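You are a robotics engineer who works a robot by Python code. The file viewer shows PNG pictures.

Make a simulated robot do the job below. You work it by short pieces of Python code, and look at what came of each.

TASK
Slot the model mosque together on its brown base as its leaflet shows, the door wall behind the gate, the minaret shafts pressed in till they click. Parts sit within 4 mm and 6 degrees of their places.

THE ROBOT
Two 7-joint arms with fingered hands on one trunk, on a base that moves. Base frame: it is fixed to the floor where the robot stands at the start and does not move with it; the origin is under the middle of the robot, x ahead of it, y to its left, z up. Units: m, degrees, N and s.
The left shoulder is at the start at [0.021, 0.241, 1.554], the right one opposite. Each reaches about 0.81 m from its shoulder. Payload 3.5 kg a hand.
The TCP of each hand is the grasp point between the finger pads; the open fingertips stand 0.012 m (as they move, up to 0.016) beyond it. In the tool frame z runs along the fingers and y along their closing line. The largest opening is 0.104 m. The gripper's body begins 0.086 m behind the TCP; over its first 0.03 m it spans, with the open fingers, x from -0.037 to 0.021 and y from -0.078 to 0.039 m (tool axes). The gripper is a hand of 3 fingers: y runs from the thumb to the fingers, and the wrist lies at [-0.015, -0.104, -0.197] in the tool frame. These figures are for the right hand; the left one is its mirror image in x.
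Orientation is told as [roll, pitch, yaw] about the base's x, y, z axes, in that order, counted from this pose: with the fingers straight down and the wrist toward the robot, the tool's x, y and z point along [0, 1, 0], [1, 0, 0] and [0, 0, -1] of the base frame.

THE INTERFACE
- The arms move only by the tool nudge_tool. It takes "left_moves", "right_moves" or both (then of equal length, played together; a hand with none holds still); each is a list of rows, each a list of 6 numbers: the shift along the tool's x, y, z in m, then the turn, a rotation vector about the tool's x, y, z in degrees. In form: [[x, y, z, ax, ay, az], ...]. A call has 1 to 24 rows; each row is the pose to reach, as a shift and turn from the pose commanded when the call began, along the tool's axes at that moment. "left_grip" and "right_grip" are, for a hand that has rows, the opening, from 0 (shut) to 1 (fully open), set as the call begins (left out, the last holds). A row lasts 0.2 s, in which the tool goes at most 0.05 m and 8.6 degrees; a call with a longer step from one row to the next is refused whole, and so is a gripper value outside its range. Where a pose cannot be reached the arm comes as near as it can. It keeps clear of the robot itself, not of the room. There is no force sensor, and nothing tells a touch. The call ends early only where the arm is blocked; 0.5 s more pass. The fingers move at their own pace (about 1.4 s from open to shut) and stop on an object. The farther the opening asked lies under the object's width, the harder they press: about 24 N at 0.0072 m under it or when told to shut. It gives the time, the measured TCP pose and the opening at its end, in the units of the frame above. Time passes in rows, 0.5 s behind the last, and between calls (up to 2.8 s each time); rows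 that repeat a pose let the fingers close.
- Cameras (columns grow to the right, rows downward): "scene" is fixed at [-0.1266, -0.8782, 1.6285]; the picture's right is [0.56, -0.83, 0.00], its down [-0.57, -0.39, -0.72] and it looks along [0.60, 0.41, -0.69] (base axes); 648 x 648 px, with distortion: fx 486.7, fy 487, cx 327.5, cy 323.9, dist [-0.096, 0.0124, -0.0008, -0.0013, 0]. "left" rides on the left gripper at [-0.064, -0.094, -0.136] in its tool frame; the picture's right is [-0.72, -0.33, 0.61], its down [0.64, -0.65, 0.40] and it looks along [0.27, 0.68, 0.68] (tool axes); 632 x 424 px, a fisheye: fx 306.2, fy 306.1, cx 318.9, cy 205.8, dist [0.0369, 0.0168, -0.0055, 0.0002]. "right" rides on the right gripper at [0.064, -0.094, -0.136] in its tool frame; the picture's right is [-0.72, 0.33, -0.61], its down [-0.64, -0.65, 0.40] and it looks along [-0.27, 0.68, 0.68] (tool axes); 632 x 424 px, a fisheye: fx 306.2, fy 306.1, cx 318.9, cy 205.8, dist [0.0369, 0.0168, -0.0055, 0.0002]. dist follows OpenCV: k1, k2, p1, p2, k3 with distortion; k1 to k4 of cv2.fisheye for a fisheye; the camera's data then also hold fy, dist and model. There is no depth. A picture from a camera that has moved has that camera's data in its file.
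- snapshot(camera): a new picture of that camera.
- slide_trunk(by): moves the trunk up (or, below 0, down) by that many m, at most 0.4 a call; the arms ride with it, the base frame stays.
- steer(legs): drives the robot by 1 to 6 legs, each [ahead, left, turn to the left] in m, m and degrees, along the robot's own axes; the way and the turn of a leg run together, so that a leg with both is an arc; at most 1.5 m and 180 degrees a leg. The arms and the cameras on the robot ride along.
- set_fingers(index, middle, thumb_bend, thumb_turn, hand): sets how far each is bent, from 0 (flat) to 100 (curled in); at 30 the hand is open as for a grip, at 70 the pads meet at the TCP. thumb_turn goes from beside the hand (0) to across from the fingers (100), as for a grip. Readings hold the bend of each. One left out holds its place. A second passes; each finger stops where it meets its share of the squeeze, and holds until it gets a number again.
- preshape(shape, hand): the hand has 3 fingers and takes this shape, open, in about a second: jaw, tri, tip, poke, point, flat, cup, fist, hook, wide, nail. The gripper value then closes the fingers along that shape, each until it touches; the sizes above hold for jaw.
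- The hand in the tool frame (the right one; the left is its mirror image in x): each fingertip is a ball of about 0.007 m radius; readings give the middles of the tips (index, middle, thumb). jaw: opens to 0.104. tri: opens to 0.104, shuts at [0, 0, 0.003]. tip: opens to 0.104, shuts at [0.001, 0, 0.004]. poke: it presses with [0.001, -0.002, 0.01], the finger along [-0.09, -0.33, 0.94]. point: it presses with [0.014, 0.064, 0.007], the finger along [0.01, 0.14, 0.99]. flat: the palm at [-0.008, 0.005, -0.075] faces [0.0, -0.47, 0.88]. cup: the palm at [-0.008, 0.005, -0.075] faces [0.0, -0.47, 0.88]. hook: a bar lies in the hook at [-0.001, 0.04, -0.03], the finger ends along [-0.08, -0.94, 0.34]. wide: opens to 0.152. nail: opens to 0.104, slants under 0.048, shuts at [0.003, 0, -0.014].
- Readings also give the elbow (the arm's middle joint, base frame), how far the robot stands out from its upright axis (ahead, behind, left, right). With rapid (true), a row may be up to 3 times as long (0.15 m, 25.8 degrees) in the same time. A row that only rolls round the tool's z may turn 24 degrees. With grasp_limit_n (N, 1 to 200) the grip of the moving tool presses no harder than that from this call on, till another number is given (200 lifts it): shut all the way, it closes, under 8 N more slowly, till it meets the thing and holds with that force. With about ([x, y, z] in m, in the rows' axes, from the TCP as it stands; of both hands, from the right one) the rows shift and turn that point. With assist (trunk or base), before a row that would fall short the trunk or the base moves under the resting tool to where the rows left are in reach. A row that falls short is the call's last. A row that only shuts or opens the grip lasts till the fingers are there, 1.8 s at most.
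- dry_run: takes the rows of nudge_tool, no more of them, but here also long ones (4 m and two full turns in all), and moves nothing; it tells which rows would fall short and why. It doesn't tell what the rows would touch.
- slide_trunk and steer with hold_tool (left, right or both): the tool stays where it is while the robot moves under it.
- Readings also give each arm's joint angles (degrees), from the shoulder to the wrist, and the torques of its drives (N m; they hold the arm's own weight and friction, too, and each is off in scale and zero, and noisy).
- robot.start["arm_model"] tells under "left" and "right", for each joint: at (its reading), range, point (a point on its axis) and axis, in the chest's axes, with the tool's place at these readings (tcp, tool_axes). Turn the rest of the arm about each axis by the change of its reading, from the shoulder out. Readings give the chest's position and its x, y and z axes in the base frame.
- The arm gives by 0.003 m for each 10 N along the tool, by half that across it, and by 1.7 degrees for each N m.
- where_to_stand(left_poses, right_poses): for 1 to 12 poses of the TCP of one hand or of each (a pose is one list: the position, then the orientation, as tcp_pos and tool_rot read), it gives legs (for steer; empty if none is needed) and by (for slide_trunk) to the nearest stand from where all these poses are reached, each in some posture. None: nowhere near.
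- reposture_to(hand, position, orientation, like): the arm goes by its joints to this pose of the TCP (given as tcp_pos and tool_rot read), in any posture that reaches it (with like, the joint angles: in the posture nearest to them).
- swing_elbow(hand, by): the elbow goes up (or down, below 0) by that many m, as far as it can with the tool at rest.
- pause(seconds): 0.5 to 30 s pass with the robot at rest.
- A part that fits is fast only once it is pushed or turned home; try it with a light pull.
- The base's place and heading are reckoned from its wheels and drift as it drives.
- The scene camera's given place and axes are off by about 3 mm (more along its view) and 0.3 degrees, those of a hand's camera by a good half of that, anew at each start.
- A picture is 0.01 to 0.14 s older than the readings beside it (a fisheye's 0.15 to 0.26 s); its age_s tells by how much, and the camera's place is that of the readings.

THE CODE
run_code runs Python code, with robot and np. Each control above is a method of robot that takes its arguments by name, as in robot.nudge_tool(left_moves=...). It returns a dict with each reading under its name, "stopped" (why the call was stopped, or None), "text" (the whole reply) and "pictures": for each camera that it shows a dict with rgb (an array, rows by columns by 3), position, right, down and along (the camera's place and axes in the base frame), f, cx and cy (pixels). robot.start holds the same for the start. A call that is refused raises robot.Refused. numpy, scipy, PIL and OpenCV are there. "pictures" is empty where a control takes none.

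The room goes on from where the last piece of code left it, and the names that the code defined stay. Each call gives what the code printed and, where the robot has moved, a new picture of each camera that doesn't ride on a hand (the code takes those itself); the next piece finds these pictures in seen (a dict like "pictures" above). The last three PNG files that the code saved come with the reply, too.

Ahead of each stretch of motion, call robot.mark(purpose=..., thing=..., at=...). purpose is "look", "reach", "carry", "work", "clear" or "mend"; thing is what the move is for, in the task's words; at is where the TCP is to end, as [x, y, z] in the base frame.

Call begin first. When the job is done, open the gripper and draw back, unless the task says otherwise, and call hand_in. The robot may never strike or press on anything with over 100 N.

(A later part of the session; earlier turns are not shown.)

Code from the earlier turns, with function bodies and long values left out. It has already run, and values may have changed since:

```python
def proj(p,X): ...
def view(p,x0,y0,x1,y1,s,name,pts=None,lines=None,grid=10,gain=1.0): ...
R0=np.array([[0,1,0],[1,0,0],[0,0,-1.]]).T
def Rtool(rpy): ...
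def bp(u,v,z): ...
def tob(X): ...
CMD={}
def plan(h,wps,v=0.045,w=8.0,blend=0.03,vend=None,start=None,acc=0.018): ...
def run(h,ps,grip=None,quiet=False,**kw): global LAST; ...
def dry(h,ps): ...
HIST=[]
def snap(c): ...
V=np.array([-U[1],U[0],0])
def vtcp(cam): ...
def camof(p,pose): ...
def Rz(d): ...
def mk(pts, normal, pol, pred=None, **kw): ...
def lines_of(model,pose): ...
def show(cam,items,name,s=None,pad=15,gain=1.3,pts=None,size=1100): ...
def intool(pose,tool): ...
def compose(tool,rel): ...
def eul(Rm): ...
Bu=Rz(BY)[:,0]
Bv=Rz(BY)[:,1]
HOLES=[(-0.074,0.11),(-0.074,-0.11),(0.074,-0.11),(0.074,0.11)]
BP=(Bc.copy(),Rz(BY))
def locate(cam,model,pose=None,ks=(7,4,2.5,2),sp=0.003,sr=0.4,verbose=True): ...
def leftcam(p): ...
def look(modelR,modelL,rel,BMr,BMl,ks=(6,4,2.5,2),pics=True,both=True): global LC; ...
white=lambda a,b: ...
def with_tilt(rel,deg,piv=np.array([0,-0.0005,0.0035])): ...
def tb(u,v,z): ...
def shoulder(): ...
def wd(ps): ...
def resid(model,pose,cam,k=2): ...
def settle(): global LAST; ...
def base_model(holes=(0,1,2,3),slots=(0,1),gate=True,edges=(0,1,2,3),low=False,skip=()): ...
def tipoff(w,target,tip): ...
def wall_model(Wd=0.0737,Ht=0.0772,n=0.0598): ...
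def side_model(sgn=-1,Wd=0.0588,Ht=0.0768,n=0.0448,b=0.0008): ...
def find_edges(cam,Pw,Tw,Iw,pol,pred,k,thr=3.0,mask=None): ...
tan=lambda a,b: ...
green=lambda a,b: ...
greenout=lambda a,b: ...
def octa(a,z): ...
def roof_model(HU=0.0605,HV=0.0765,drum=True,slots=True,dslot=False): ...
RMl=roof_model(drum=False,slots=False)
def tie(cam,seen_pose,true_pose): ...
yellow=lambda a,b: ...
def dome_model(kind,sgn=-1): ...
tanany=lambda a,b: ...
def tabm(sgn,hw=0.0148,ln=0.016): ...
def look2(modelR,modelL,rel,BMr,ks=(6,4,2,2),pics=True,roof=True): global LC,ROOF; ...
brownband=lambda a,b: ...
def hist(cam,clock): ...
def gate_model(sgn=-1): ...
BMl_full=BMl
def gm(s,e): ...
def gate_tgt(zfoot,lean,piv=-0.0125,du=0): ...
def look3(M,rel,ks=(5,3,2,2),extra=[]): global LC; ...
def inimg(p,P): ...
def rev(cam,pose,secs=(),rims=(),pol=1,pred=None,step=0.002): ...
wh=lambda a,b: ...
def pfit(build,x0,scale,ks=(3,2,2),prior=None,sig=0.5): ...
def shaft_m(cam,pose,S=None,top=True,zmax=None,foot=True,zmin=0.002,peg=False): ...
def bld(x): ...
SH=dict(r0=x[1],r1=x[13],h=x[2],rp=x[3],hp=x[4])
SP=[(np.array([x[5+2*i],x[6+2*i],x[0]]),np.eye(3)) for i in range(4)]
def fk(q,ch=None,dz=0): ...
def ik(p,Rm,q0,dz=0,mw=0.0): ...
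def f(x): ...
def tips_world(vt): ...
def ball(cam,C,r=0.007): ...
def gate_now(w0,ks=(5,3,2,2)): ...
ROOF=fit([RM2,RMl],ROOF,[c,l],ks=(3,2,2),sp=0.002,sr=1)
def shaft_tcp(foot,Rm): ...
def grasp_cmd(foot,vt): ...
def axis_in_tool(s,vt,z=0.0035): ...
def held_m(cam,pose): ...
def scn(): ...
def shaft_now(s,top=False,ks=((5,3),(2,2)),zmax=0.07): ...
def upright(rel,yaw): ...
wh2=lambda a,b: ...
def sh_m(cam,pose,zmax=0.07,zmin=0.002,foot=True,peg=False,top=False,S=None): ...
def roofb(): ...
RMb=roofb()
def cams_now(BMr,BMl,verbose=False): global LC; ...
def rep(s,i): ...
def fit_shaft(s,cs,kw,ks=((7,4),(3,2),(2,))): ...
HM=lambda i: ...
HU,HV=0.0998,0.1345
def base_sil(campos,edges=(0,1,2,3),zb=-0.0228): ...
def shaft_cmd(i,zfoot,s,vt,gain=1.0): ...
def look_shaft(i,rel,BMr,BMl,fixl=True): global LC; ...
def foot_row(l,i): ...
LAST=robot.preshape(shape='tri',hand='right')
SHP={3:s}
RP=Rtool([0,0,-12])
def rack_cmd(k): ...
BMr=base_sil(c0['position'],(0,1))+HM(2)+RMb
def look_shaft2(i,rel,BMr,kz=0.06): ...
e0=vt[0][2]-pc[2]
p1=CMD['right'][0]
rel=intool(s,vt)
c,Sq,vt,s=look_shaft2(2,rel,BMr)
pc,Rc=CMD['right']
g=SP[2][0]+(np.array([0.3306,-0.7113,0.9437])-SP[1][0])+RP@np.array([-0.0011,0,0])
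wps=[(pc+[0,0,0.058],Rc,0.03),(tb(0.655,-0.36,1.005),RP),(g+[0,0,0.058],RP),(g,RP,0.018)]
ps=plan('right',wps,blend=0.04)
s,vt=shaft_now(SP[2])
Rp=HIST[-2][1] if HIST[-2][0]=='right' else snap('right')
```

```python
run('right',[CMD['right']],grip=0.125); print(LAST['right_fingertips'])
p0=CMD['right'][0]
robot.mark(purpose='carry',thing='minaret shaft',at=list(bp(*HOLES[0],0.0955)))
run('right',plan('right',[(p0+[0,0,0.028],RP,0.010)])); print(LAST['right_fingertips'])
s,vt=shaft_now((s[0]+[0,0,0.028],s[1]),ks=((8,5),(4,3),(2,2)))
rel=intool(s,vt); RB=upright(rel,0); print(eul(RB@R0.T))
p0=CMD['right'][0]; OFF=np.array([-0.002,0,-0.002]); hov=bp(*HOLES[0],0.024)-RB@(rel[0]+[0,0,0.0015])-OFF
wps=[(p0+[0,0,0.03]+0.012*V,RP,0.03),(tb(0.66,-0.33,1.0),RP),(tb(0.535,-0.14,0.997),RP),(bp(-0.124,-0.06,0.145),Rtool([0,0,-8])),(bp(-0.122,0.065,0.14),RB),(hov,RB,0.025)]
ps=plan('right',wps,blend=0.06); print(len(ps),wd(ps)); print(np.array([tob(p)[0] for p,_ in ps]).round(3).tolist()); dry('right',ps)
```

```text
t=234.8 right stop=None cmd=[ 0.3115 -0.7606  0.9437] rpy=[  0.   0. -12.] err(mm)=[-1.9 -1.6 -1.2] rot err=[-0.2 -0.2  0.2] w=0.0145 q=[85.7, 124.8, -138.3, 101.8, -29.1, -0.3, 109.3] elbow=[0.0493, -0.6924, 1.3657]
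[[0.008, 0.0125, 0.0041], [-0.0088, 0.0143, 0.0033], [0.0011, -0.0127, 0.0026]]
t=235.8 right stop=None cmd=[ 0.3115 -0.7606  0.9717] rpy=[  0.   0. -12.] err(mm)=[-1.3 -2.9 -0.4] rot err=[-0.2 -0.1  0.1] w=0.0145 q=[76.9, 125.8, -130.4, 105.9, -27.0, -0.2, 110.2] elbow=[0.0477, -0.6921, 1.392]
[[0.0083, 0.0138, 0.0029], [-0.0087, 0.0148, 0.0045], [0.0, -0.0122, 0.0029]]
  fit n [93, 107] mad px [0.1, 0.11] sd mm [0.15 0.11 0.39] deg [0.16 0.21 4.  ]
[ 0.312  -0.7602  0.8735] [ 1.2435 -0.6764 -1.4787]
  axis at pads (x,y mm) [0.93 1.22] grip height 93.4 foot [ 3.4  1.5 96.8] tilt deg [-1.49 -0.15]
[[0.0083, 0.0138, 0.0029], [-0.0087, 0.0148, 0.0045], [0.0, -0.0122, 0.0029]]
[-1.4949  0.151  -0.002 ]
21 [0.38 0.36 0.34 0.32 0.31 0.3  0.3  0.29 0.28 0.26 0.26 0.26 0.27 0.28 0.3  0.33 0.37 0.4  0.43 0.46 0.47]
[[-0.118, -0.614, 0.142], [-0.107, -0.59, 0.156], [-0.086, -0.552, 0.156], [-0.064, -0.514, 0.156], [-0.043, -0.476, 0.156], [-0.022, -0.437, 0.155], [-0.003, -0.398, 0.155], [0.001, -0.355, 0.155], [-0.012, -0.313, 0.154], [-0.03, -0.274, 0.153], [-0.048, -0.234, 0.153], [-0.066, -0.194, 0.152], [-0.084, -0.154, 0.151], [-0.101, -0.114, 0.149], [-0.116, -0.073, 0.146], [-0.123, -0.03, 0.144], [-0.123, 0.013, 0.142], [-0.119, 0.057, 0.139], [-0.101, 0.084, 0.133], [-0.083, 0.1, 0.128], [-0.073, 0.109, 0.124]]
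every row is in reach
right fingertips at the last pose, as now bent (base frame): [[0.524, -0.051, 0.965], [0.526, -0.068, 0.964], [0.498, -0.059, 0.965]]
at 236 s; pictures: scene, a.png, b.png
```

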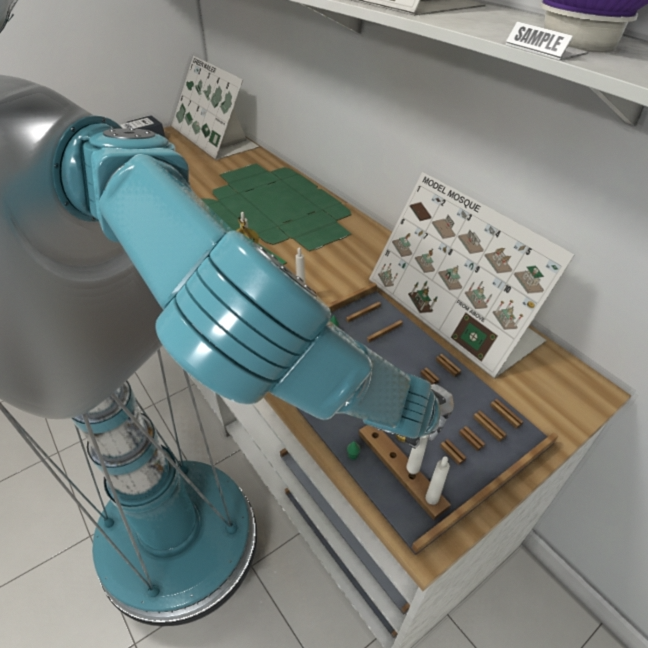

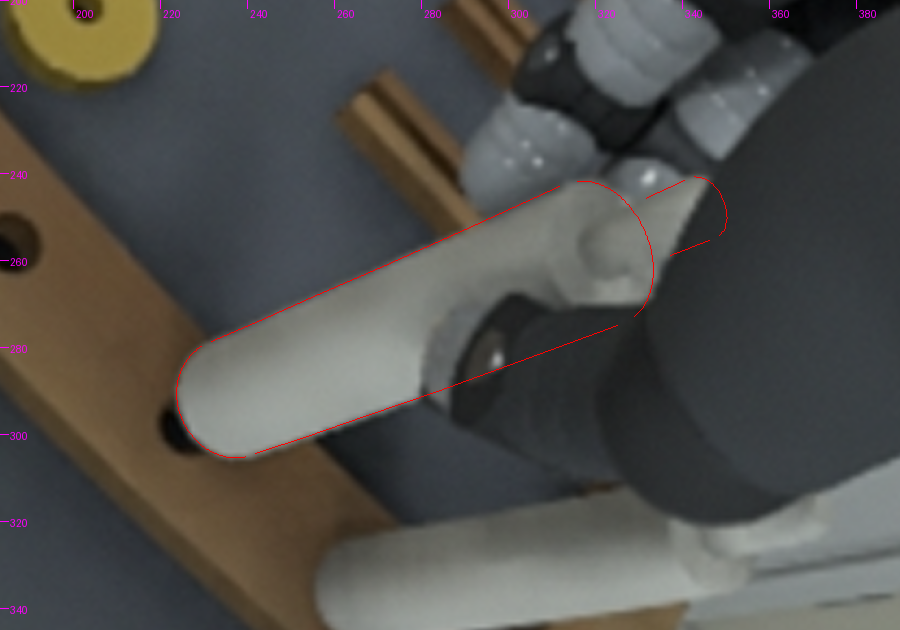

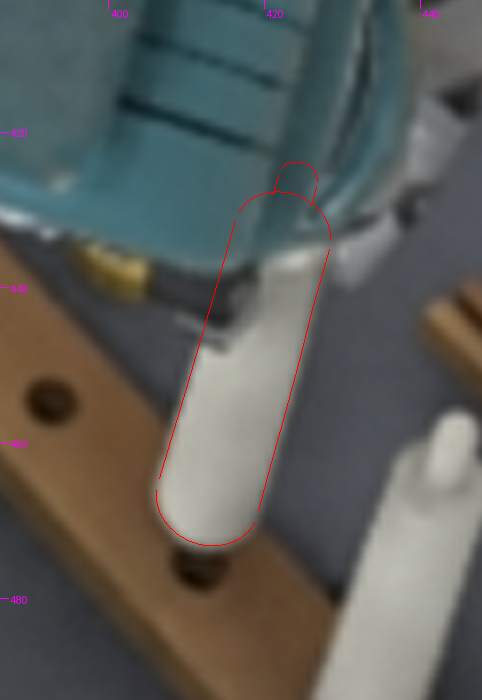

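```python
run('right',ps); settle(); print(LAST['right_fingertips'])
Rp=snap('right'); Lp=snap('left')
c0=camof(Rp,(CMD['right'][0]+OFF,CMD['right'][1])); print(tob(c0['position']))
FRONT=[mk([(-HU,HV,0),(-HU,0.065,0)],(0,0,1),1,None,closed=False,step=0.004,trim=0.004)]
BMr=base_sil(c0['position'],(1,2))+HM(0)+RMb+FRONT
c=locate(c0,BMr,ks=(6,3,2,2),sp=0.002); vt=vtcp(c); print('tool err',((vt[0]-CMD['right'][0])*1000).round(2))
BMl=[BMl_full[i] for i in(0,1,2,3,4)]+[dict(e,P=intool(ROOF,BP)[0]+e['P']@intool(ROOF,BP)[1].T,T=e['T']@intool(ROOF,BP)[1].T,I=e['I']@intool(ROOF,BP)[1].T,line=intool(ROOF,BP)[0]+e['line']@intool(ROOF,BP)[1].T) for e in RMl]
l=locate(leftcam(Lp),BMl,ks=(3,2,2),sp=0.001,sr=0.2); LC=l
s=fit_shaft(compose(vt,rel),[c,l],[dict(zmax=0.065),dict(zmax=0.08,peg=True)],ks=((8,5),(3,2),(2,))); rep(s,0); axis_in_tool(s,vt)
show(c,[(BMr,BP),(sh_m(c,s),s)],'a.png'); show(l,[(sh_m(l,s,0.08,peg=True),s),(HM(0),BP)],'b.png',pad=30)
```

```text
t=240.5 right stop=None cmd=[ 0.5134 -0.0585  0.9695] rpy=[-1.5  0.2 -0. ] err(mm)=[-1.6  0.2 -2.2] rot err=[-0.2 -0.1  0.2] w=0.0145 q=[51.9, -1.4, -85.1, 84.9, 12.6, -93.6, 89.6] elbow=[0.391, -0.3487, 1.1777]
t=241.0 right stop=None cmd=[ 0.5134 -0.0585  0.9695] rpy=[-1.5  0.2 -0. ] err(mm)=[-2.5 -1.3 -2.8] rot err=[-0.1 -0.2  0.2] w=0.0136 q=[51.8, -1.2, -85.1, 85.2, 12.6, -93.5, 89.7] elbow=[0.3951, -0.3496, 1.179]
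[[0.0095, 0.014, 0.0041], [-0.0094, 0.0135, 0.0039], [0.0003, -0.0139, 0.0022]]
[[-0.1815  0.1551  0.2573]]
  fit n [142] mad px [0.12] sd mm [0.2  0.1  0.16] deg [0.16 0.1  0.07]
   model seen off by [-0.26  2.32 -0.4 ] [0.42 0.19 0.08]
tool err [-2.   -1.36 -2.66]
  fit n [166] mad px [0.09] sd mm [0.17 0.27 0.18] deg [0.08 0.08 0.07]
   model seen off by [ 0.68  0.27 -0.1 ] [0.05 0.04 0.17]
  fit n [89, 108] mad px [0.21, 0.19] sd mm [0.11 0.14 0.24] deg [0.24 0.18 4.  ]
  foot vs hole [-1.47 -4.14 23.42] lean u,v deg [1.19 1.85] peg tip [-1.78 -4.63  8.44]
  axis at pads (x,y mm) [1.12 1.45] grip height 94.8 foot [ 1.7 -1.2 98.3] tilt deg [-0.36  1.6 ]
at 241 s; pictures: scene, a.png, b.png
```

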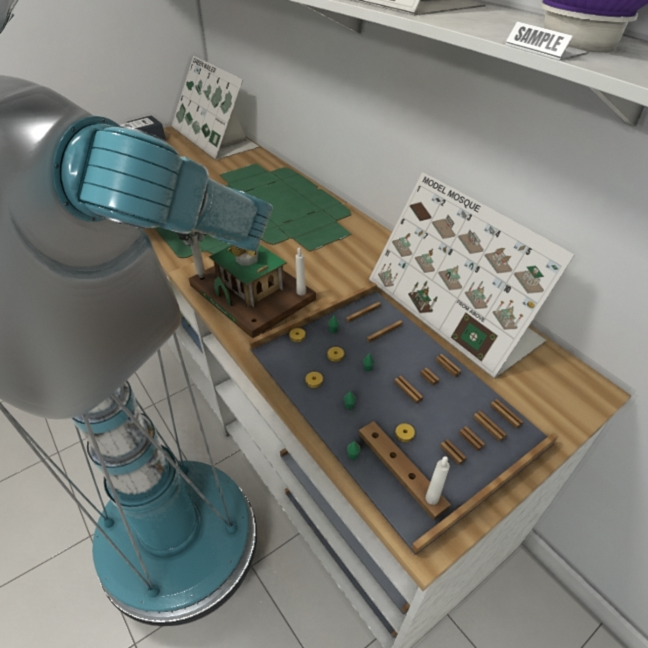

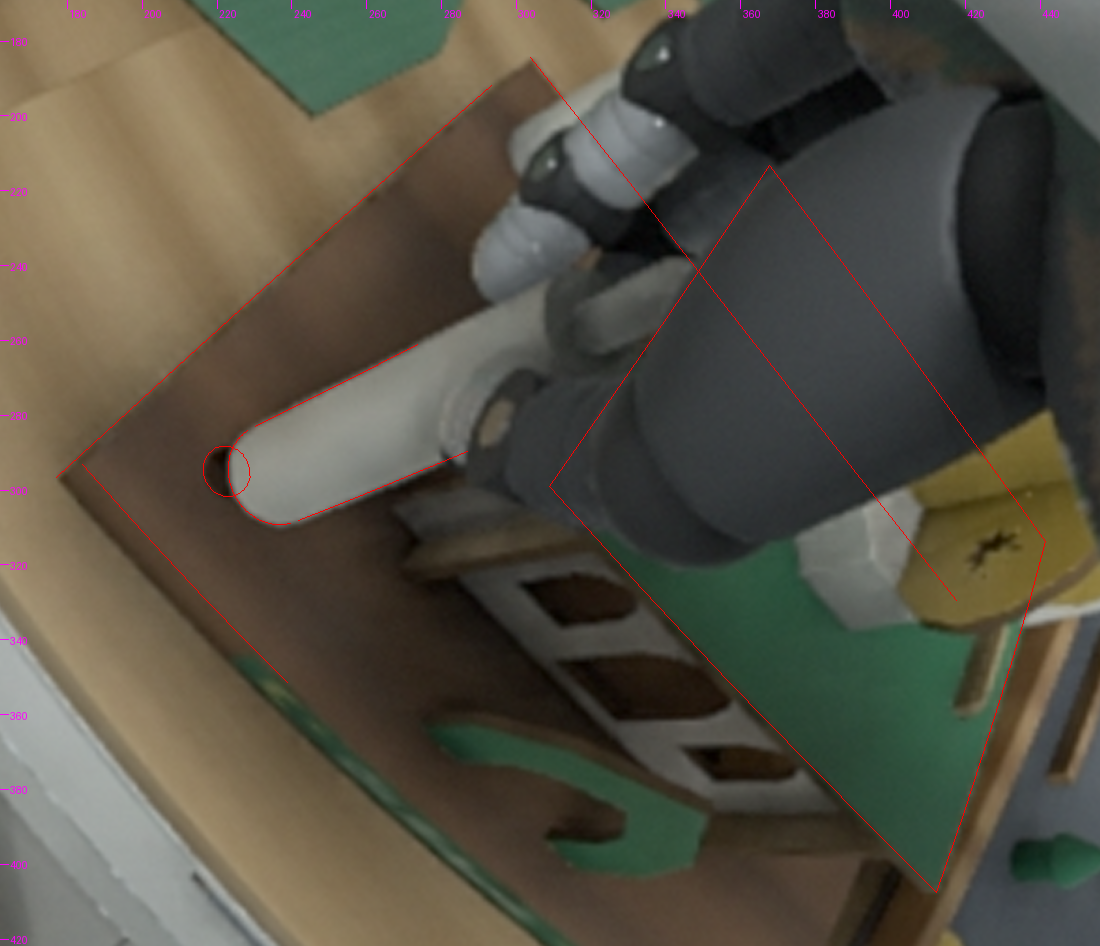

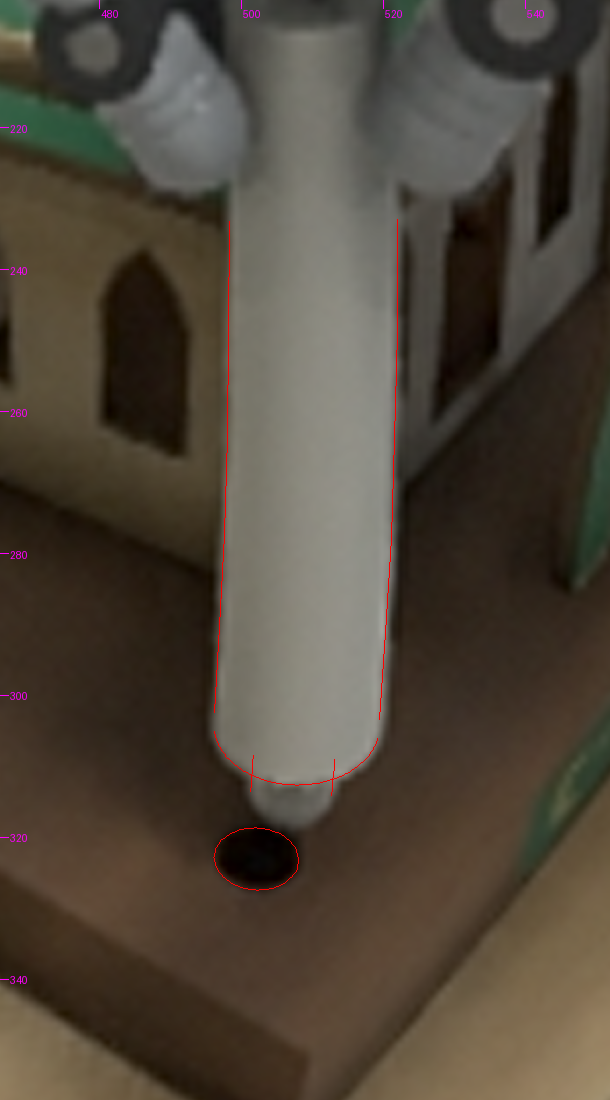

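```python
rel=intool(s,vt); BMl=[e for k,e in enumerate(BMl) if k!=3]
pa,Ra=shaft_cmd(0,0.020,s,vt,gain=0.9); pb,Rb=shaft_cmd(0,0.012,s,vt,gain=0.9)
run('right',[(pa,Ra),((pa+pb)/2+[0,0,0.001],Ra),(pb,Rb)]); settle(); print(LAST['right_fingertips'])
c,l,vt,s=look_shaft(0,rel,BMr,BMl)
show(l,[(sh_m(l,s,0.08),s),(HM(0),BP)],'b.png',pad=25,size=900)
```

```text
t=242.1 right stop=None cmd=[ 0.5133 -0.0571  0.958 ] rpy=[-0.1 -1.3 -0. ] err(mm)=[-2.9  0.3 -0.8] rot err=[-0.1  0.1  0.2] w=0.0132 q=[51.4, -0.8, -86.9, 84.7, 11.2, -91.1, 92.1] elbow=[0.3923, -0.3528, 1.1715]
t=242.6 right stop=None cmd=[ 0.5133 -0.0571  0.958 ] rpy=[-0.1 -1.3 -0. ] err(mm)=[-2.8  0.  -1.1] rot err=[-0.2  0.1  0.2] w=0.0132 q=[51.4, -0.8, -86.9, 84.7, 11.2, -91.1, 92.1] elbow=[0.3927, -0.3519, 1.171]
[[0.0078, 0.0136, 0.0039], [-0.0089, 0.0138, 0.003], [0.0002, -0.0138, 0.0031]]
tool err [-2.1  -1.06 -0.46] [-0.12 -0.03  0.  ] tool z 112.51
  fit n [92, 104] mad px [0.25, 0.2] sd mm [0.11 0.14 0.25] deg [0.22 0.21 4.  ]
  foot vs hole [-1.   -3.53 13.39] lean u,v deg [1.03 2.33] peg tip [-1.27 -4.14 -1.59]
  axis at pads (x,y mm) [0.74 2.09] grip height 95.8 foot [-2.3 -2.6 99.1] tilt deg [1.84 2.79]
at 243 s; pictures: scene, b.png
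```

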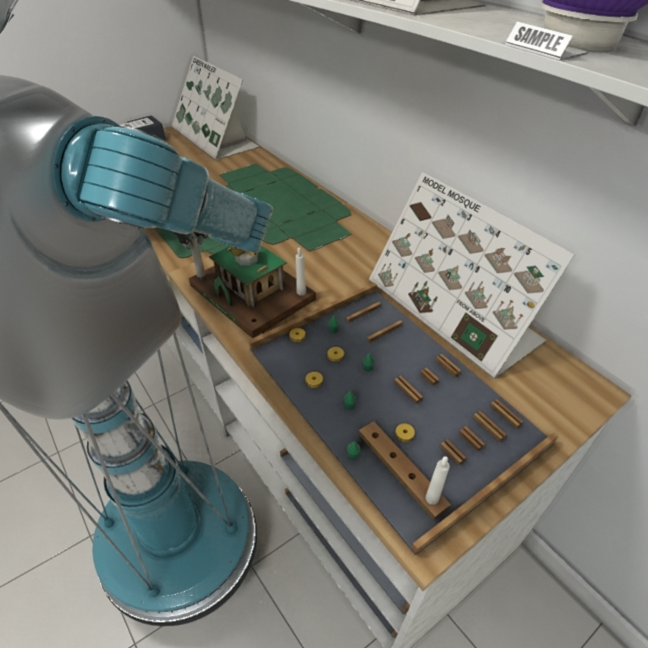

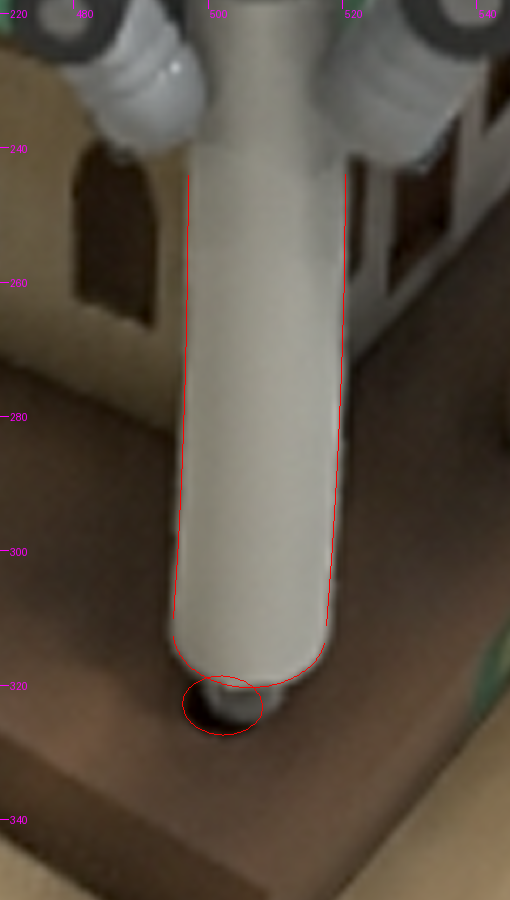

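```python
rel=intool(s,vt); pc,Rc=CMD['right']; d=0.0013*Bu+0.0041*Bv
robot.mark(purpose='mend',thing='minaret shaft',at=list(pc+d))
run('right',[(pc+[0,0,0.0045],Rc),(pc+d+[0,0,0.0045],Rc)]); settle(); print(LAST['right_fingertips'])
c,l,vt,s=look_shaft(0,rel,BMr,BMl)
show(l,[(sh_m(l,s,0.08),s),(HM(0),BP)],'b.png',pad=25,size=900)
```

```text
t=243.5 right stop=None cmd=[ 0.5155 -0.0534  0.9625] rpy=[-0.1 -1.3 -0. ] err(mm)=[-2.8 -0.1 -0.4] rot err=[-0.2  0.2  0.2] w=0.0136 q=[51.7, -1.5, -86.4, 84.0, 11.5, -91.2, 91.6] elbow=[0.3932, -0.3471, 1.176]
t=244.0 right stop=None cmd=[ 0.5155 -0.0534  0.9625] rpy=[-0.1 -1.3 -0. ] err(mm)=[-2.8  0.  -0.3] rot err=[-0.2  0.1  0.2] w=0.0136 q=[51.7, -1.5, -86.4, 84.0, 11.4, -91.2, 91.6] elbow=[0.3932, -0.3471, 1.176]
[[0.0079, 0.0139, 0.0037], [-0.0092, 0.0145, 0.0044], [0.0002, -0.0138, 0.0031]]
tool err [-2.36 -1.07 -1.61] [-0.21 -0.02 -0.01] tool z 115.86
  fit n [93, 104] mad px [0.32, 0.27] sd mm [0.13 0.15 0.26] deg [0.23 0.19 4.  ]
  foot vs hole [-0.74  1.82 17.56] lean u,v deg [1.23 1.5 ] peg tip [-1.06  1.42  2.57]
  axis at pads (x,y mm) [0.76 1.62] grip height 94.9 foot [-0.7 -3.  98.3] tilt deg [0.9  2.81]
at 244 s; pictures: scene, b.png
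```

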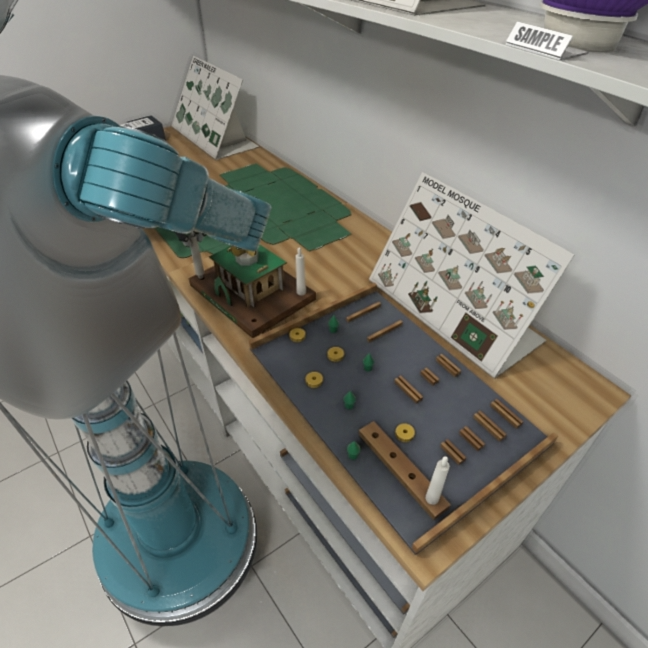

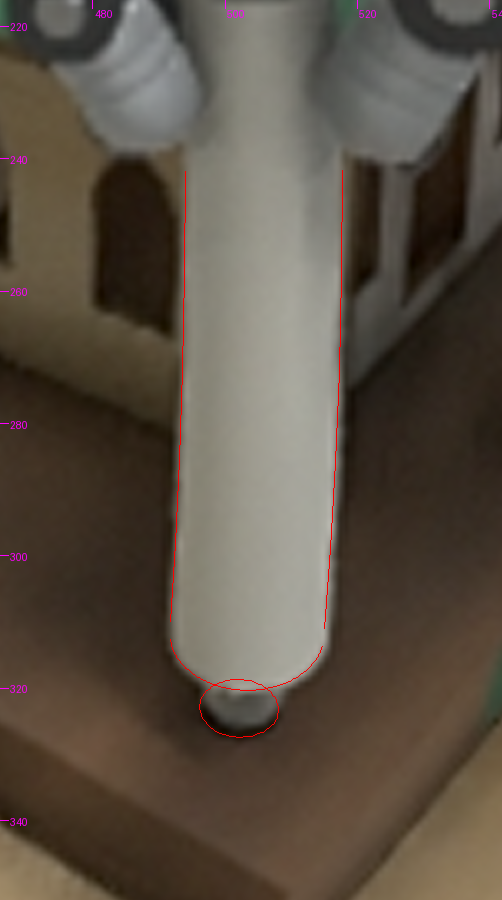

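```python
rel=intool(s,vt); pc,Rc=CMD['right']; d=0.0008*Bu-0.0009*Bv
robot.mark(purpose='carry',thing='minaret shaft',at=list(pc+d-[0,0,0.0175]))
run('right',[(pc+d+[0,0,-0.001],Rc),(pc+d+[0,0,-0.004],Rc),(pc+d+[0,0,-0.007],Rc)]); settle(); print(LAST['right_fingertips'])
c,l,vt,s=look_shaft(0,rel,BMr,BMl)
show(l,[(sh_m(l,s,0.08),s),(HM(0),BP)],'b.png',pad=25,size=800)
```

```text
t=245.1 right stop=None cmd=[ 0.516  -0.0545  0.9555] rpy=[-0.1 -1.3 -0. ] err(mm)=[-3.3 -0.   0.2] rot err=[-0.2  0.1  0. ] w=0.0126 q=[51.2, -1.5, -86.7, 83.2, 10.9, -90.4, 91.8] elbow=[0.392, -0.3508, 1.1747]
t=245.6 right stop=None cmd=[ 0.516  -0.0545  0.9555] rpy=[-0.1 -1.3 -0. ] err(mm)=[-3.3 -0.6 -0.7] rot err=[-0.1  0.1  0.2] w=0.0147 q=[51.2, -1.5, -86.8, 83.1, 10.9, -90.3, 91.8] elbow=[0.392, -0.3508, 1.1747]
[[0.0087, 0.0121, 0.0042], [-0.0089, 0.0134, 0.0041], [-0.0003, -0.0131, 0.0022]]
tool err [-3.1  -0.52 -0.86] [-0.24 -0.01 -0.03] tool z 109.6
  fit n [93, 104] mad px [0.25, 0.17] sd mm [0.11 0.14 0.24] deg [0.24 0.17 4.  ]
  foot vs hole [-2.09  0.98 13.54] lean u,v deg [1.52 1.46] peg tip [-2.49  0.6  -1.45]
  axis at pads (x,y mm) [0.52 0.64] grip height 92.6 foot [-0.7 -4.3 96. ] tilt deg [0.77 3.06]
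at 246 s; pictures: scene, b.png
```

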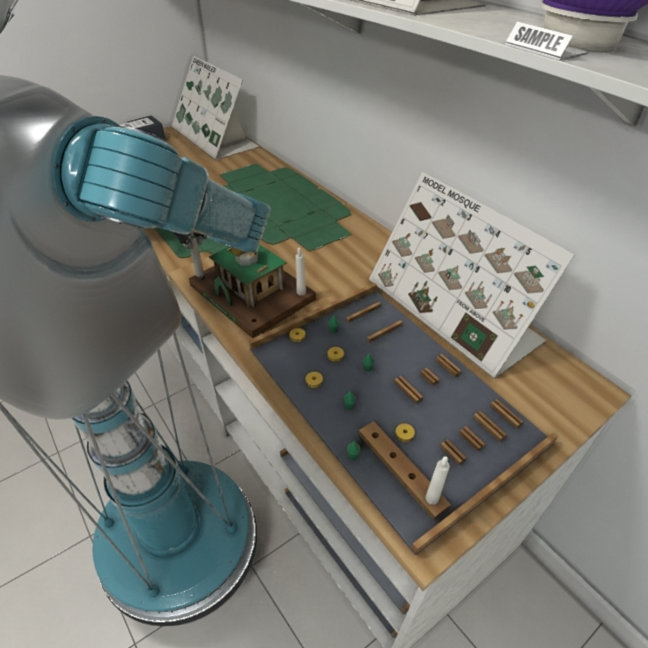

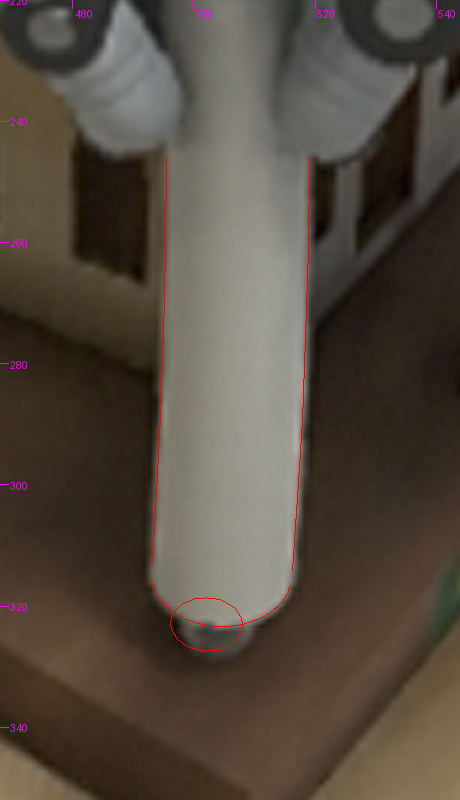

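```python
SH['hg']=0.0135
rel=intool(s,vt); pc,Rc=CMD['right']; d=0.0028*Bu-0.0006*Bv
robot.mark(purpose='mend',thing='minaret shaft',at=list(pc+d-[0,0,0.003]))
run('right',[(pc+[0,0,0.0025],Rc),(pc+d+[0,0,0.0025],Rc),(pc+d+[0,0,0.0005],Rc),(pc+d+[0,0,-0.002],Rc)]); print(LAST['right_fingertips']); settle(); print(LAST['right_fingertips'])
c,l,vt,s=look_shaft(0,rel,BMr,BMl)
show(l,[(sh_m(l,s,0.08),s),(HM(0),BP)],'b.png',pad=25,size=800)
```

```text
t=246.9 right stop=None cmd=[ 0.5186 -0.0556  0.9535] rpy=[-0.1 -1.3 -0. ] err(mm)=[-2.5 -0.8 -0.9] rot err=[-0.1  0.1  0.2] w=0.0133 q=[51.1, -1.2, -86.6, 82.7, 10.8, -89.6, 91.6] elbow=[0.3925, -0.3502, 1.1739]
[[0.0087, 0.0125, 0.0037], [-0.0084, 0.0144, 0.0041], [-0.0004, -0.0139, 0.0023]]
t=247.4 right stop=None cmd=[ 0.5186 -0.0556  0.9535] rpy=[-0.1 -1.3 -0. ] err(mm)=[-2.7 -0.9 -1.2] rot err=[-0.1  0.1  0.2] w=0.0121 q=[51.0, -1.2, -86.6, 82.7, 10.8, -89.6, 91.6] elbow=[0.3905, -0.3474, 1.1756]
[[0.0087, 0.0131, 0.0038], [-0.0084, 0.0144, 0.0041], [0.0001, -0.0122, 0.0029]]
tool err [-2.74 -0.87 -2.08] [-0.41  0.02 -0.05] tool z 106.38
  fit n [91, 101] mad px [0.18, 0.2] sd mm [0.12 0.14 0.25] deg [0.19 0.24 4.  ]
  foot vs hole [ 3.48 -0.97 14.17] lean u,v deg [-0.4   2.55] peg tip [ 3.57 -1.57  0.69]
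  axis at pads (x,y mm) [1.18 0.03] grip height 88.8 foot [-2.  -2.1 92.2] tilt deg [2.07 1.39]
at 247 s; pictures: scene, b.png
```

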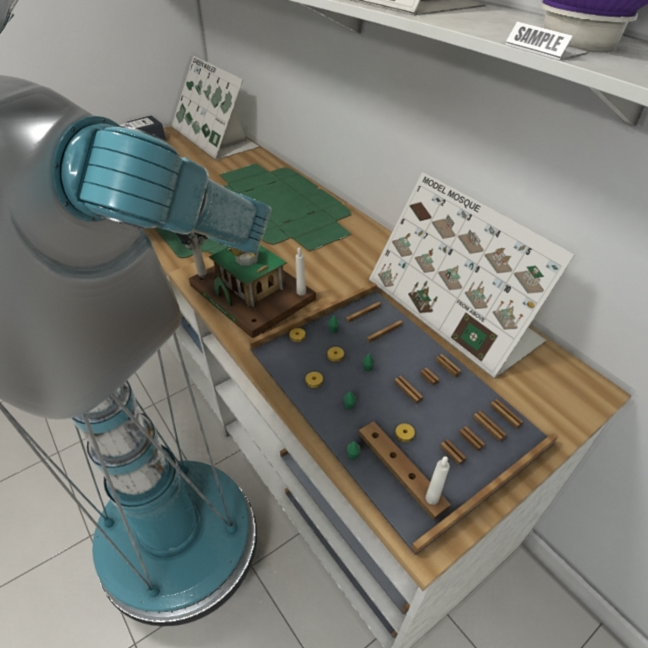

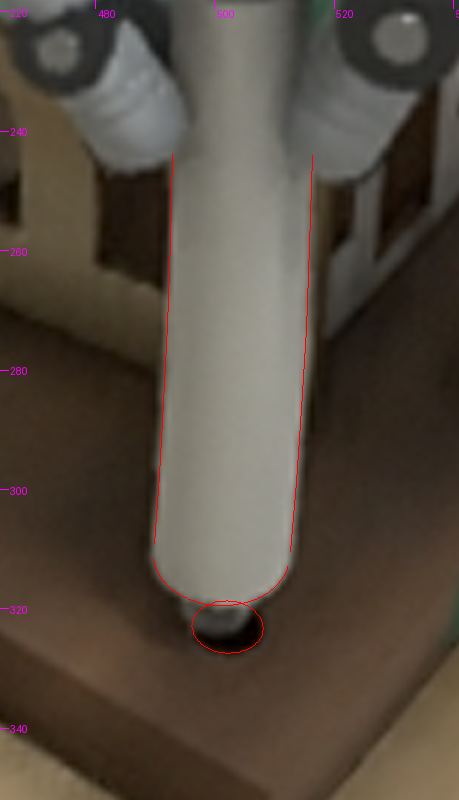

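```python
rel=intool(s,vt); pc,Rc=CMD['right']; d=-0.0035*Bu+0.0015*Bv
run('right',[CMD['right']],grip=0.0); print(LAST['right_fingertips'])
run('right',[(pc+[0,0,0.003],Rc),(pc+d+[0,0,0.003],Rc)]); print(LAST['right_fingertips']); settle(); print(LAST['right_fingertips'])
c,l,vt,s=look_shaft(0,rel,BMr,BMl)
show(l,[(sh_m(l,s,0.08),s),(HM(0),BP)],'b.png',pad=25,size=800)
```

```text
t=248.1 right stop=None cmd=[ 0.5186 -0.0556  0.9535] rpy=[-0.1 -1.3 -0. ] err(mm)=[-2.7 -1.  -1.4] rot err=[-0.1  0.1  0.2] w=0.011 q=[51.0, -1.2, -86.6, 82.7, 10.8, -89.6, 91.6] elbow=[0.3905, -0.3474, 1.1756]
[[0.0095, 0.0103, 0.0036], [-0.0092, 0.0134, 0.0025], [0.0011, -0.0108, 0.0017]]
t=248.8 right stop=None cmd=[ 0.5155 -0.0534  0.9565] rpy=[-0.1 -1.3 -0. ] err(mm)=[-1.7  0.2 -1.5] rot err=[-0.1  0.1  0.2] w=0.0103 q=[51.1, -1.4, -86.5, 83.2, 10.8, -90.4, 91.6] elbow=[0.3903, -0.3504, 1.1715]
[[0.0077, 0.0111, 0.0043], [-0.0095, 0.0121, 0.0038], [0.0011, -0.0108, 0.0017]]
t=249.3 right stop=None cmd=[ 0.5155 -0.0534  0.9565] rpy=[-0.1 -1.3 -0. ] err(mm)=[-1.8  0.3 -1.6] rot err=[-0.1  0.1  0.2] w=0.0103 q=[51.0, -1.5, -86.5, 83.2, 10.8, -90.4, 91.6] elbow=[0.3903, -0.3504, 1.1715]
[[0.0077, 0.0111, 0.0043], [-0.0095, 0.0121, 0.0038], [0.0011, -0.0108, 0.0017]]
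tool err [-2.25 -1.88 -1.65] [-0.24  0.01 -0.03] tool z 109.81
  fit n [91, 101] mad px [0.24, 0.22] sd mm [0.11 0.14 0.24] deg [0.26 0.19 4.  ]
  foot vs hole [-2.17  0.87 17.38] lean u,v deg [2.03 1.7 ] peg tip [-2.65  0.47  3.89]
  axis at pads (x,y mm) [0.89 0.94] grip height 89.0 foot [-0.5 -4.7 92.4] tilt deg [0.89 3.6 ]
at 249 s; pictures: scene, b.png
```

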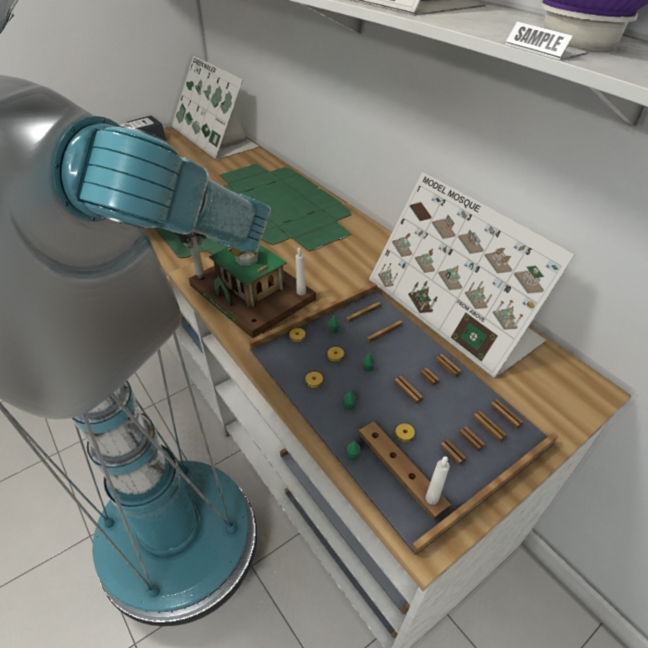

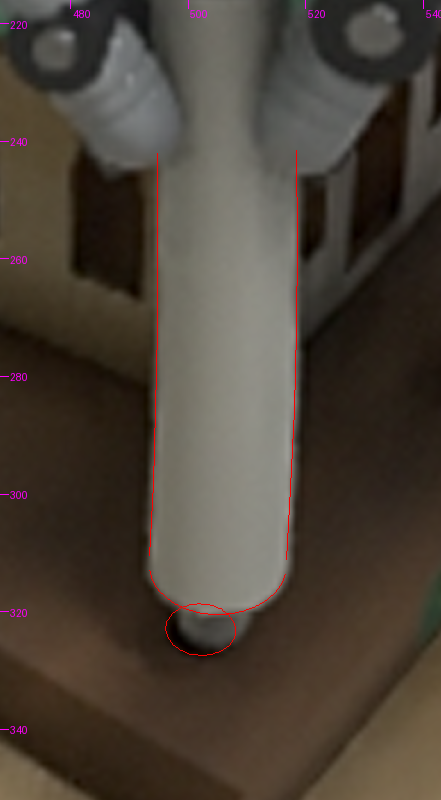

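```python
rel=intool(s,vt)
pa,Ra=shaft_cmd(0,0.0155,s,vt,gain=0.85)
run('right',[(pa+[0,0,0.001],Ra),(pa,Ra)]); print(LAST['right_fingertips']); settle(); print(LAST['right_fingertips'])
c,l,vt,s=look_shaft(0,rel,BMr,BMl)
show(l,[(sh_m(l,s,0.08),s),(HM(0),BP)],'b.png',pad=25,size=800)
```

```text
t=250.2 right stop=None cmd=[ 0.5143 -0.0564  0.9547] rpy=[ 0.9 -3.3 -0.1] err(mm)=[-2.2 -2.1 -1.2] rot err=[-0.   0.5  0.3] w=0.0108 q=[50.3, -0.1, -87.3, 85.3, 8.5, -90.2, 93.2] elbow=[0.3896, -0.3552, 1.1731]
[[0.0077, 0.0111, 0.0043], [-0.0089, 0.0124, 0.0042], [0.0011, -0.0108, 0.0017]]
t=250.7 right stop=None cmd=[ 0.5143 -0.0564  0.9547] rpy=[ 0.9 -3.3 -0.1] err(mm)=[-2.4 -2.1 -1.4] rot err=[-0.   0.5  0.2] w=0.0108 q=[50.3, -0.1, -87.3, 85.3, 8.5, -90.2, 93.3] elbow=[0.3896, -0.3552, 1.1731]
[[0.0077, 0.0111, 0.0043], [-0.0089, 0.0124, 0.0042], [0.0011, -0.0108, 0.0017]]
tool err [-2.39 -1.95 -0.95] [-0.14  0.36 -0.03] tool z 108.68
  fit n [91, 101] mad px [0.25, 0.19] sd mm [0.11 0.13 0.23] deg [0.21 0.16 4.  ]
  foot vs hole [-1.45 -0.3  16.32] lean u,v deg [1.15 0.34] peg tip [-1.72 -0.39  2.83]
  axis at pads (x,y mm) [0.82 0.92] grip height 88.9 foot [-0.6 -5.4 92.2] tilt deg [0.88 4.09]
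at 251 s; pictures: scene, b.png
```

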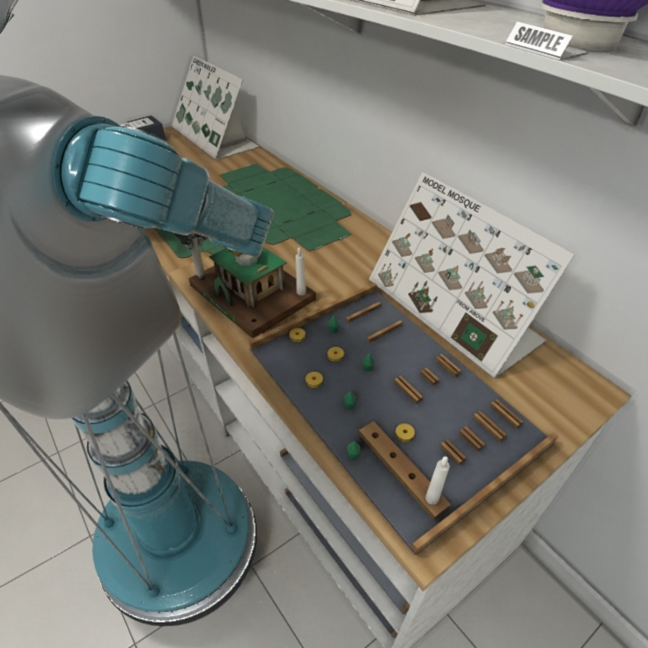

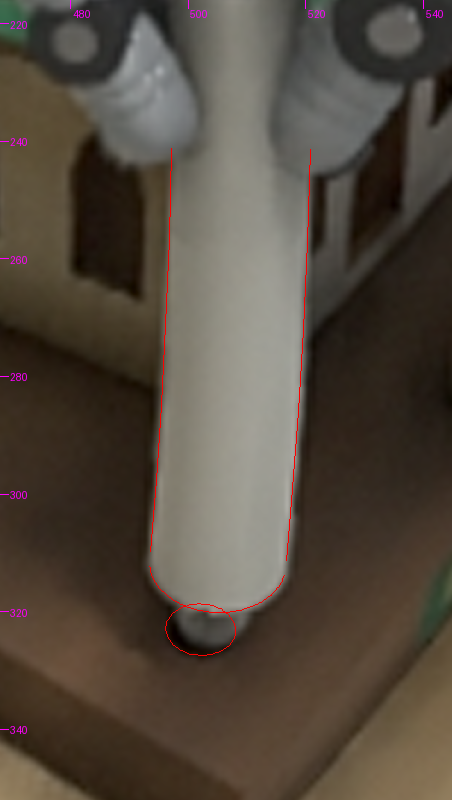

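```python
rel=intool(s,vt); pc,Rc=CMD['right']; d=0.0019*Bu+0.0005*Bv
robot.mark(purpose='carry',thing='minaret shaft',at=list(pc+d-[0,0,0.016]))
run('right',[(pc+d+[0,0,-0.0005],Rc),(pc+d+[0,0,-0.0035],Rc),(pc+d+[0,0,-0.0065],Rc)]); print(LAST['right_fingertips'])
c,l,vt,s=look_shaft(0,rel,BMr,BMl)
show(l,[(sh_m(l,s,0.08),s),(HM(0),BP)],'b.png',pad=25,size=800)
```

```text
t=251.7 right stop=None cmd=[ 0.5162 -0.0563  0.9482] rpy=[ 0.9 -3.3 -0.1] err(mm)=[-1.5  0.4  2.5] rot err=[-0.  -0.1  0.4] w=0.01 q=[50.1, -0.6, -87.6, 84.0, 7.7, -89.2, 93.4] elbow=[0.3904, -0.3513, 1.1673]
[[0.0081, 0.0102, 0.0029], [-0.0103, 0.012, 0.0029], [0.0, -0.0112, 0.0027]]
tool err [-1.57  0.31  2.49] [-0.1  -0.16  0.03] tool z 105.62
  fit n [90, 100] mad px [0.24, 0.23] sd mm [0.12 0.13 0.24] deg [0.19 0.21 4.  ]
  foot vs hole [ 3.33 -0.55 13.27] lean u,v deg [-0.14  1.92] peg tip [ 3.36 -1.   -0.22]
  axis at pads (x,y mm) [0.03 1.29] grip height 89.0 foot [-4.2 -4.4 92.2] tilt deg [2.74 3.68]
at 252 s; pictures: scene, b.png
```

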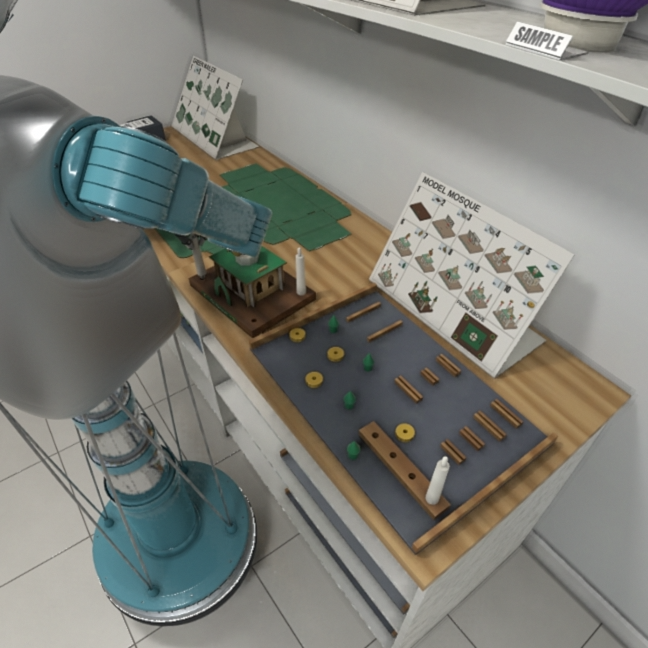

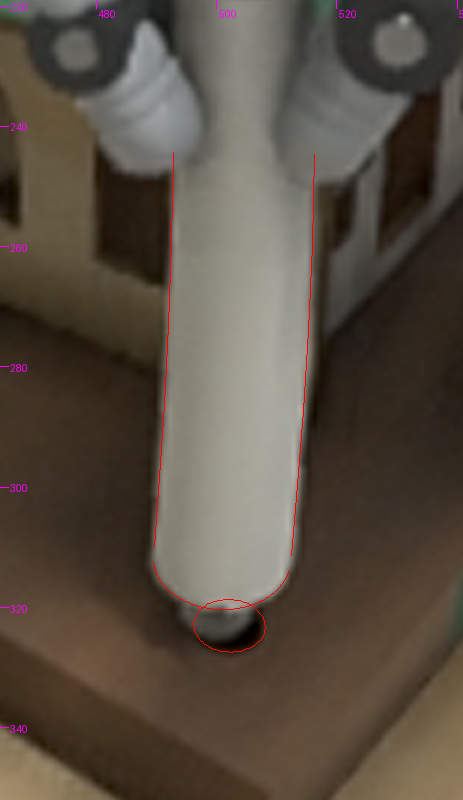

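```python
rel=intool(s,vt); pc,Rc=CMD['right']; d=-0.0015*Bu+0.0003*Bv
robot.mark(purpose='mend',thing='minaret shaft',at=list(pc+d))
run('right',[(pc+[0,0,0.0042],Rc),(pc+d+[0,0,0.0050],Rc)]); settle(); print(LAST['right_fingertips'])
c,l,vt,s=look_shaft(0,rel,BMr,BMl)
def peg_view(l,i,s,name='b.png'):
    u_,v_=proj(l,bp(*HOLES[i],0))[0]; view(l,int(u_)-22,int(v_)-26,int(u_)+22,int(v_)+14,18,name,gain=1.7,lines=lines_of(HM(i),BP))
peg_view(l,0,s); view(c,205,265,275,325,10,'c.png',gain=1.5,lines=lines_of(HM(0),BP)+lines_of(sh_m(c,s),s))
```

```text
t=252.5 right stop=None cmd=[ 0.5148 -0.0557  0.9532] rpy=[ 0.9 -3.3 -0.1] err(mm)=[-1.4 -1.3 -1.1] rot err=[-0.2  0.1  0.2] w=0.0098 q=[50.0, -0.5, -87.5, 84.6, 7.8, -89.9, 93.3] elbow=[0.3904, -0.3541, 1.1675]
t=253.0 right stop=None cmd=[ 0.5148 -0.0557  0.9532] rpy=[ 0.9 -3.3 -0.1] err(mm)=[-1.4 -1.2 -1. ] rot err=[-0.2  0.1  0.2] w=0.0099 q=[50.0, -0.5, -87.4, 84.6, 7.8, -89.9, 93.3] elbow=[0.3875, -0.3516, 1.1678]
[[0.0094, 0.011, 0.0029], [-0.0089, 0.0137, 0.0037], [-0.0005, -0.0109, 0.0016]]
tool err [-2.38 -1.36 -1.71] [-0.27  0.02 -0.02] tool z 106.42
  fit n [91, 100] mad px [0.23, 0.23] sd mm [0.12 0.13 0.23] deg [0.2  0.17 4.  ]
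  foot vs hole [-0.74  1.64 14.34] lean u,v deg [ 0.86 -0.34] peg tip [-0.94  1.72  0.84]
  axis at pads (x,y mm) [0.35 0.77] grip height 88.6 foot [ 0.1 -5.4 91.9] tilt deg [0.16 4.  ]
at 253 s; pictures: scene, b.png, c.png
```

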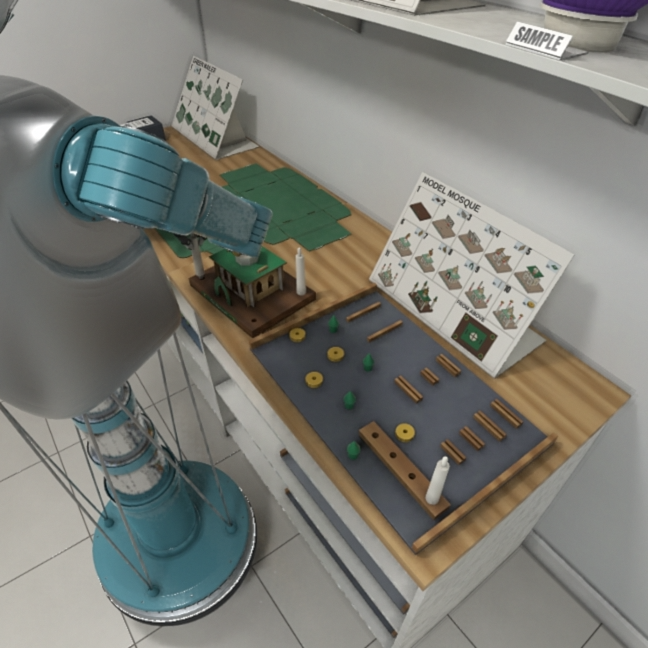

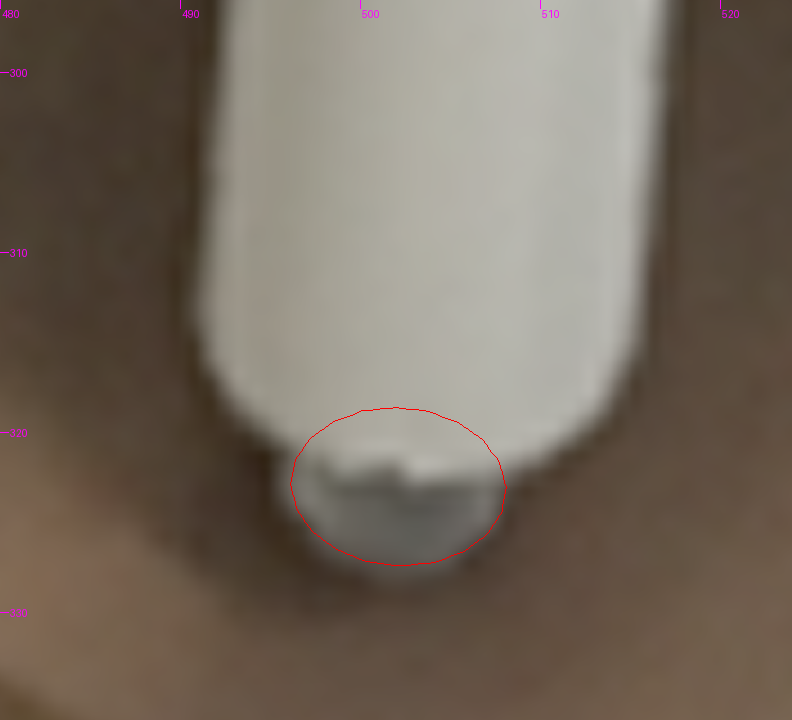

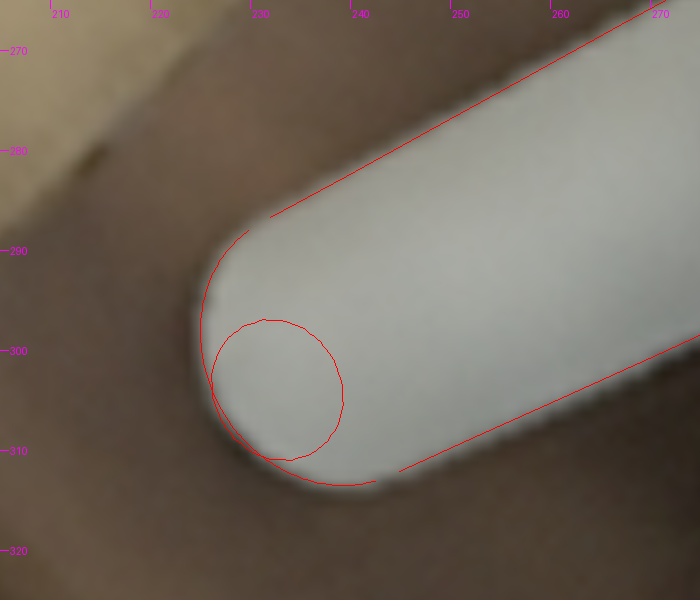

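```python
rel=intool(s,vt); pc,Rc=CMD['right']; d=0.0005*Bu-0.0013*Bv
run('right',[(pc+d,Rc),(pc+d+[0,0,-0.001],Rc),(pc+d+[0,0,-0.002],Rc)]); settle(); print(LAST['right_fingertips'])
c,l,vt,s=look_shaft(0,rel,BMr,BMl); peg_view(l,0,s)
```

```text
t=253.9 right stop=None cmd=[ 0.515  -0.0571  0.9512] rpy=[ 0.9 -3.3 -0.1] err(mm)=[-1.1 -1.2 -1.5] rot err=[-0.2  0.1  0.2] w=0.0099 q=[49.9, -0.2, -87.5, 84.5, 7.7, -89.5, 93.3] elbow=[0.3867, -0.3551, 1.1677]
t=254.4 right stop=None cmd=[ 0.515  -0.0571  0.9512] rpy=[ 0.9 -3.3 -0.1] err(mm)=[-1.1 -1.3 -1.5] rot err=[-0.2  0.1  0.2] w=0.0099 q=[49.9, -0.2, -87.5, 84.4, 7.7, -89.5, 93.3] elbow=[0.3867, -0.3551, 1.1677]
[[0.0094, 0.011, 0.0029], [-0.0089, 0.0137, 0.0037], [-0.0005, -0.0109, 0.0016]]
tool err [-1.7  -1.15 -1.91] [-0.32 -0.03 -0.01] tool z 104.22
  fit n [91, 100] mad px [0.22, 0.14] sd mm [0.11 0.13 0.23] deg [0.21 0.16 4.  ]
  foot vs hole [ 0.42  0.32 12.2 ] lean u,v deg [ 0.9  -0.15] peg tip [ 0.21  0.36 -1.3 ]
  axis at pads (x,y mm) [0.26 0.85] grip height 88.6 foot [-0.2 -5.5 91.9] tilt deg [0.27 4.13]
at 254 s; pictures: scene, b.png
```

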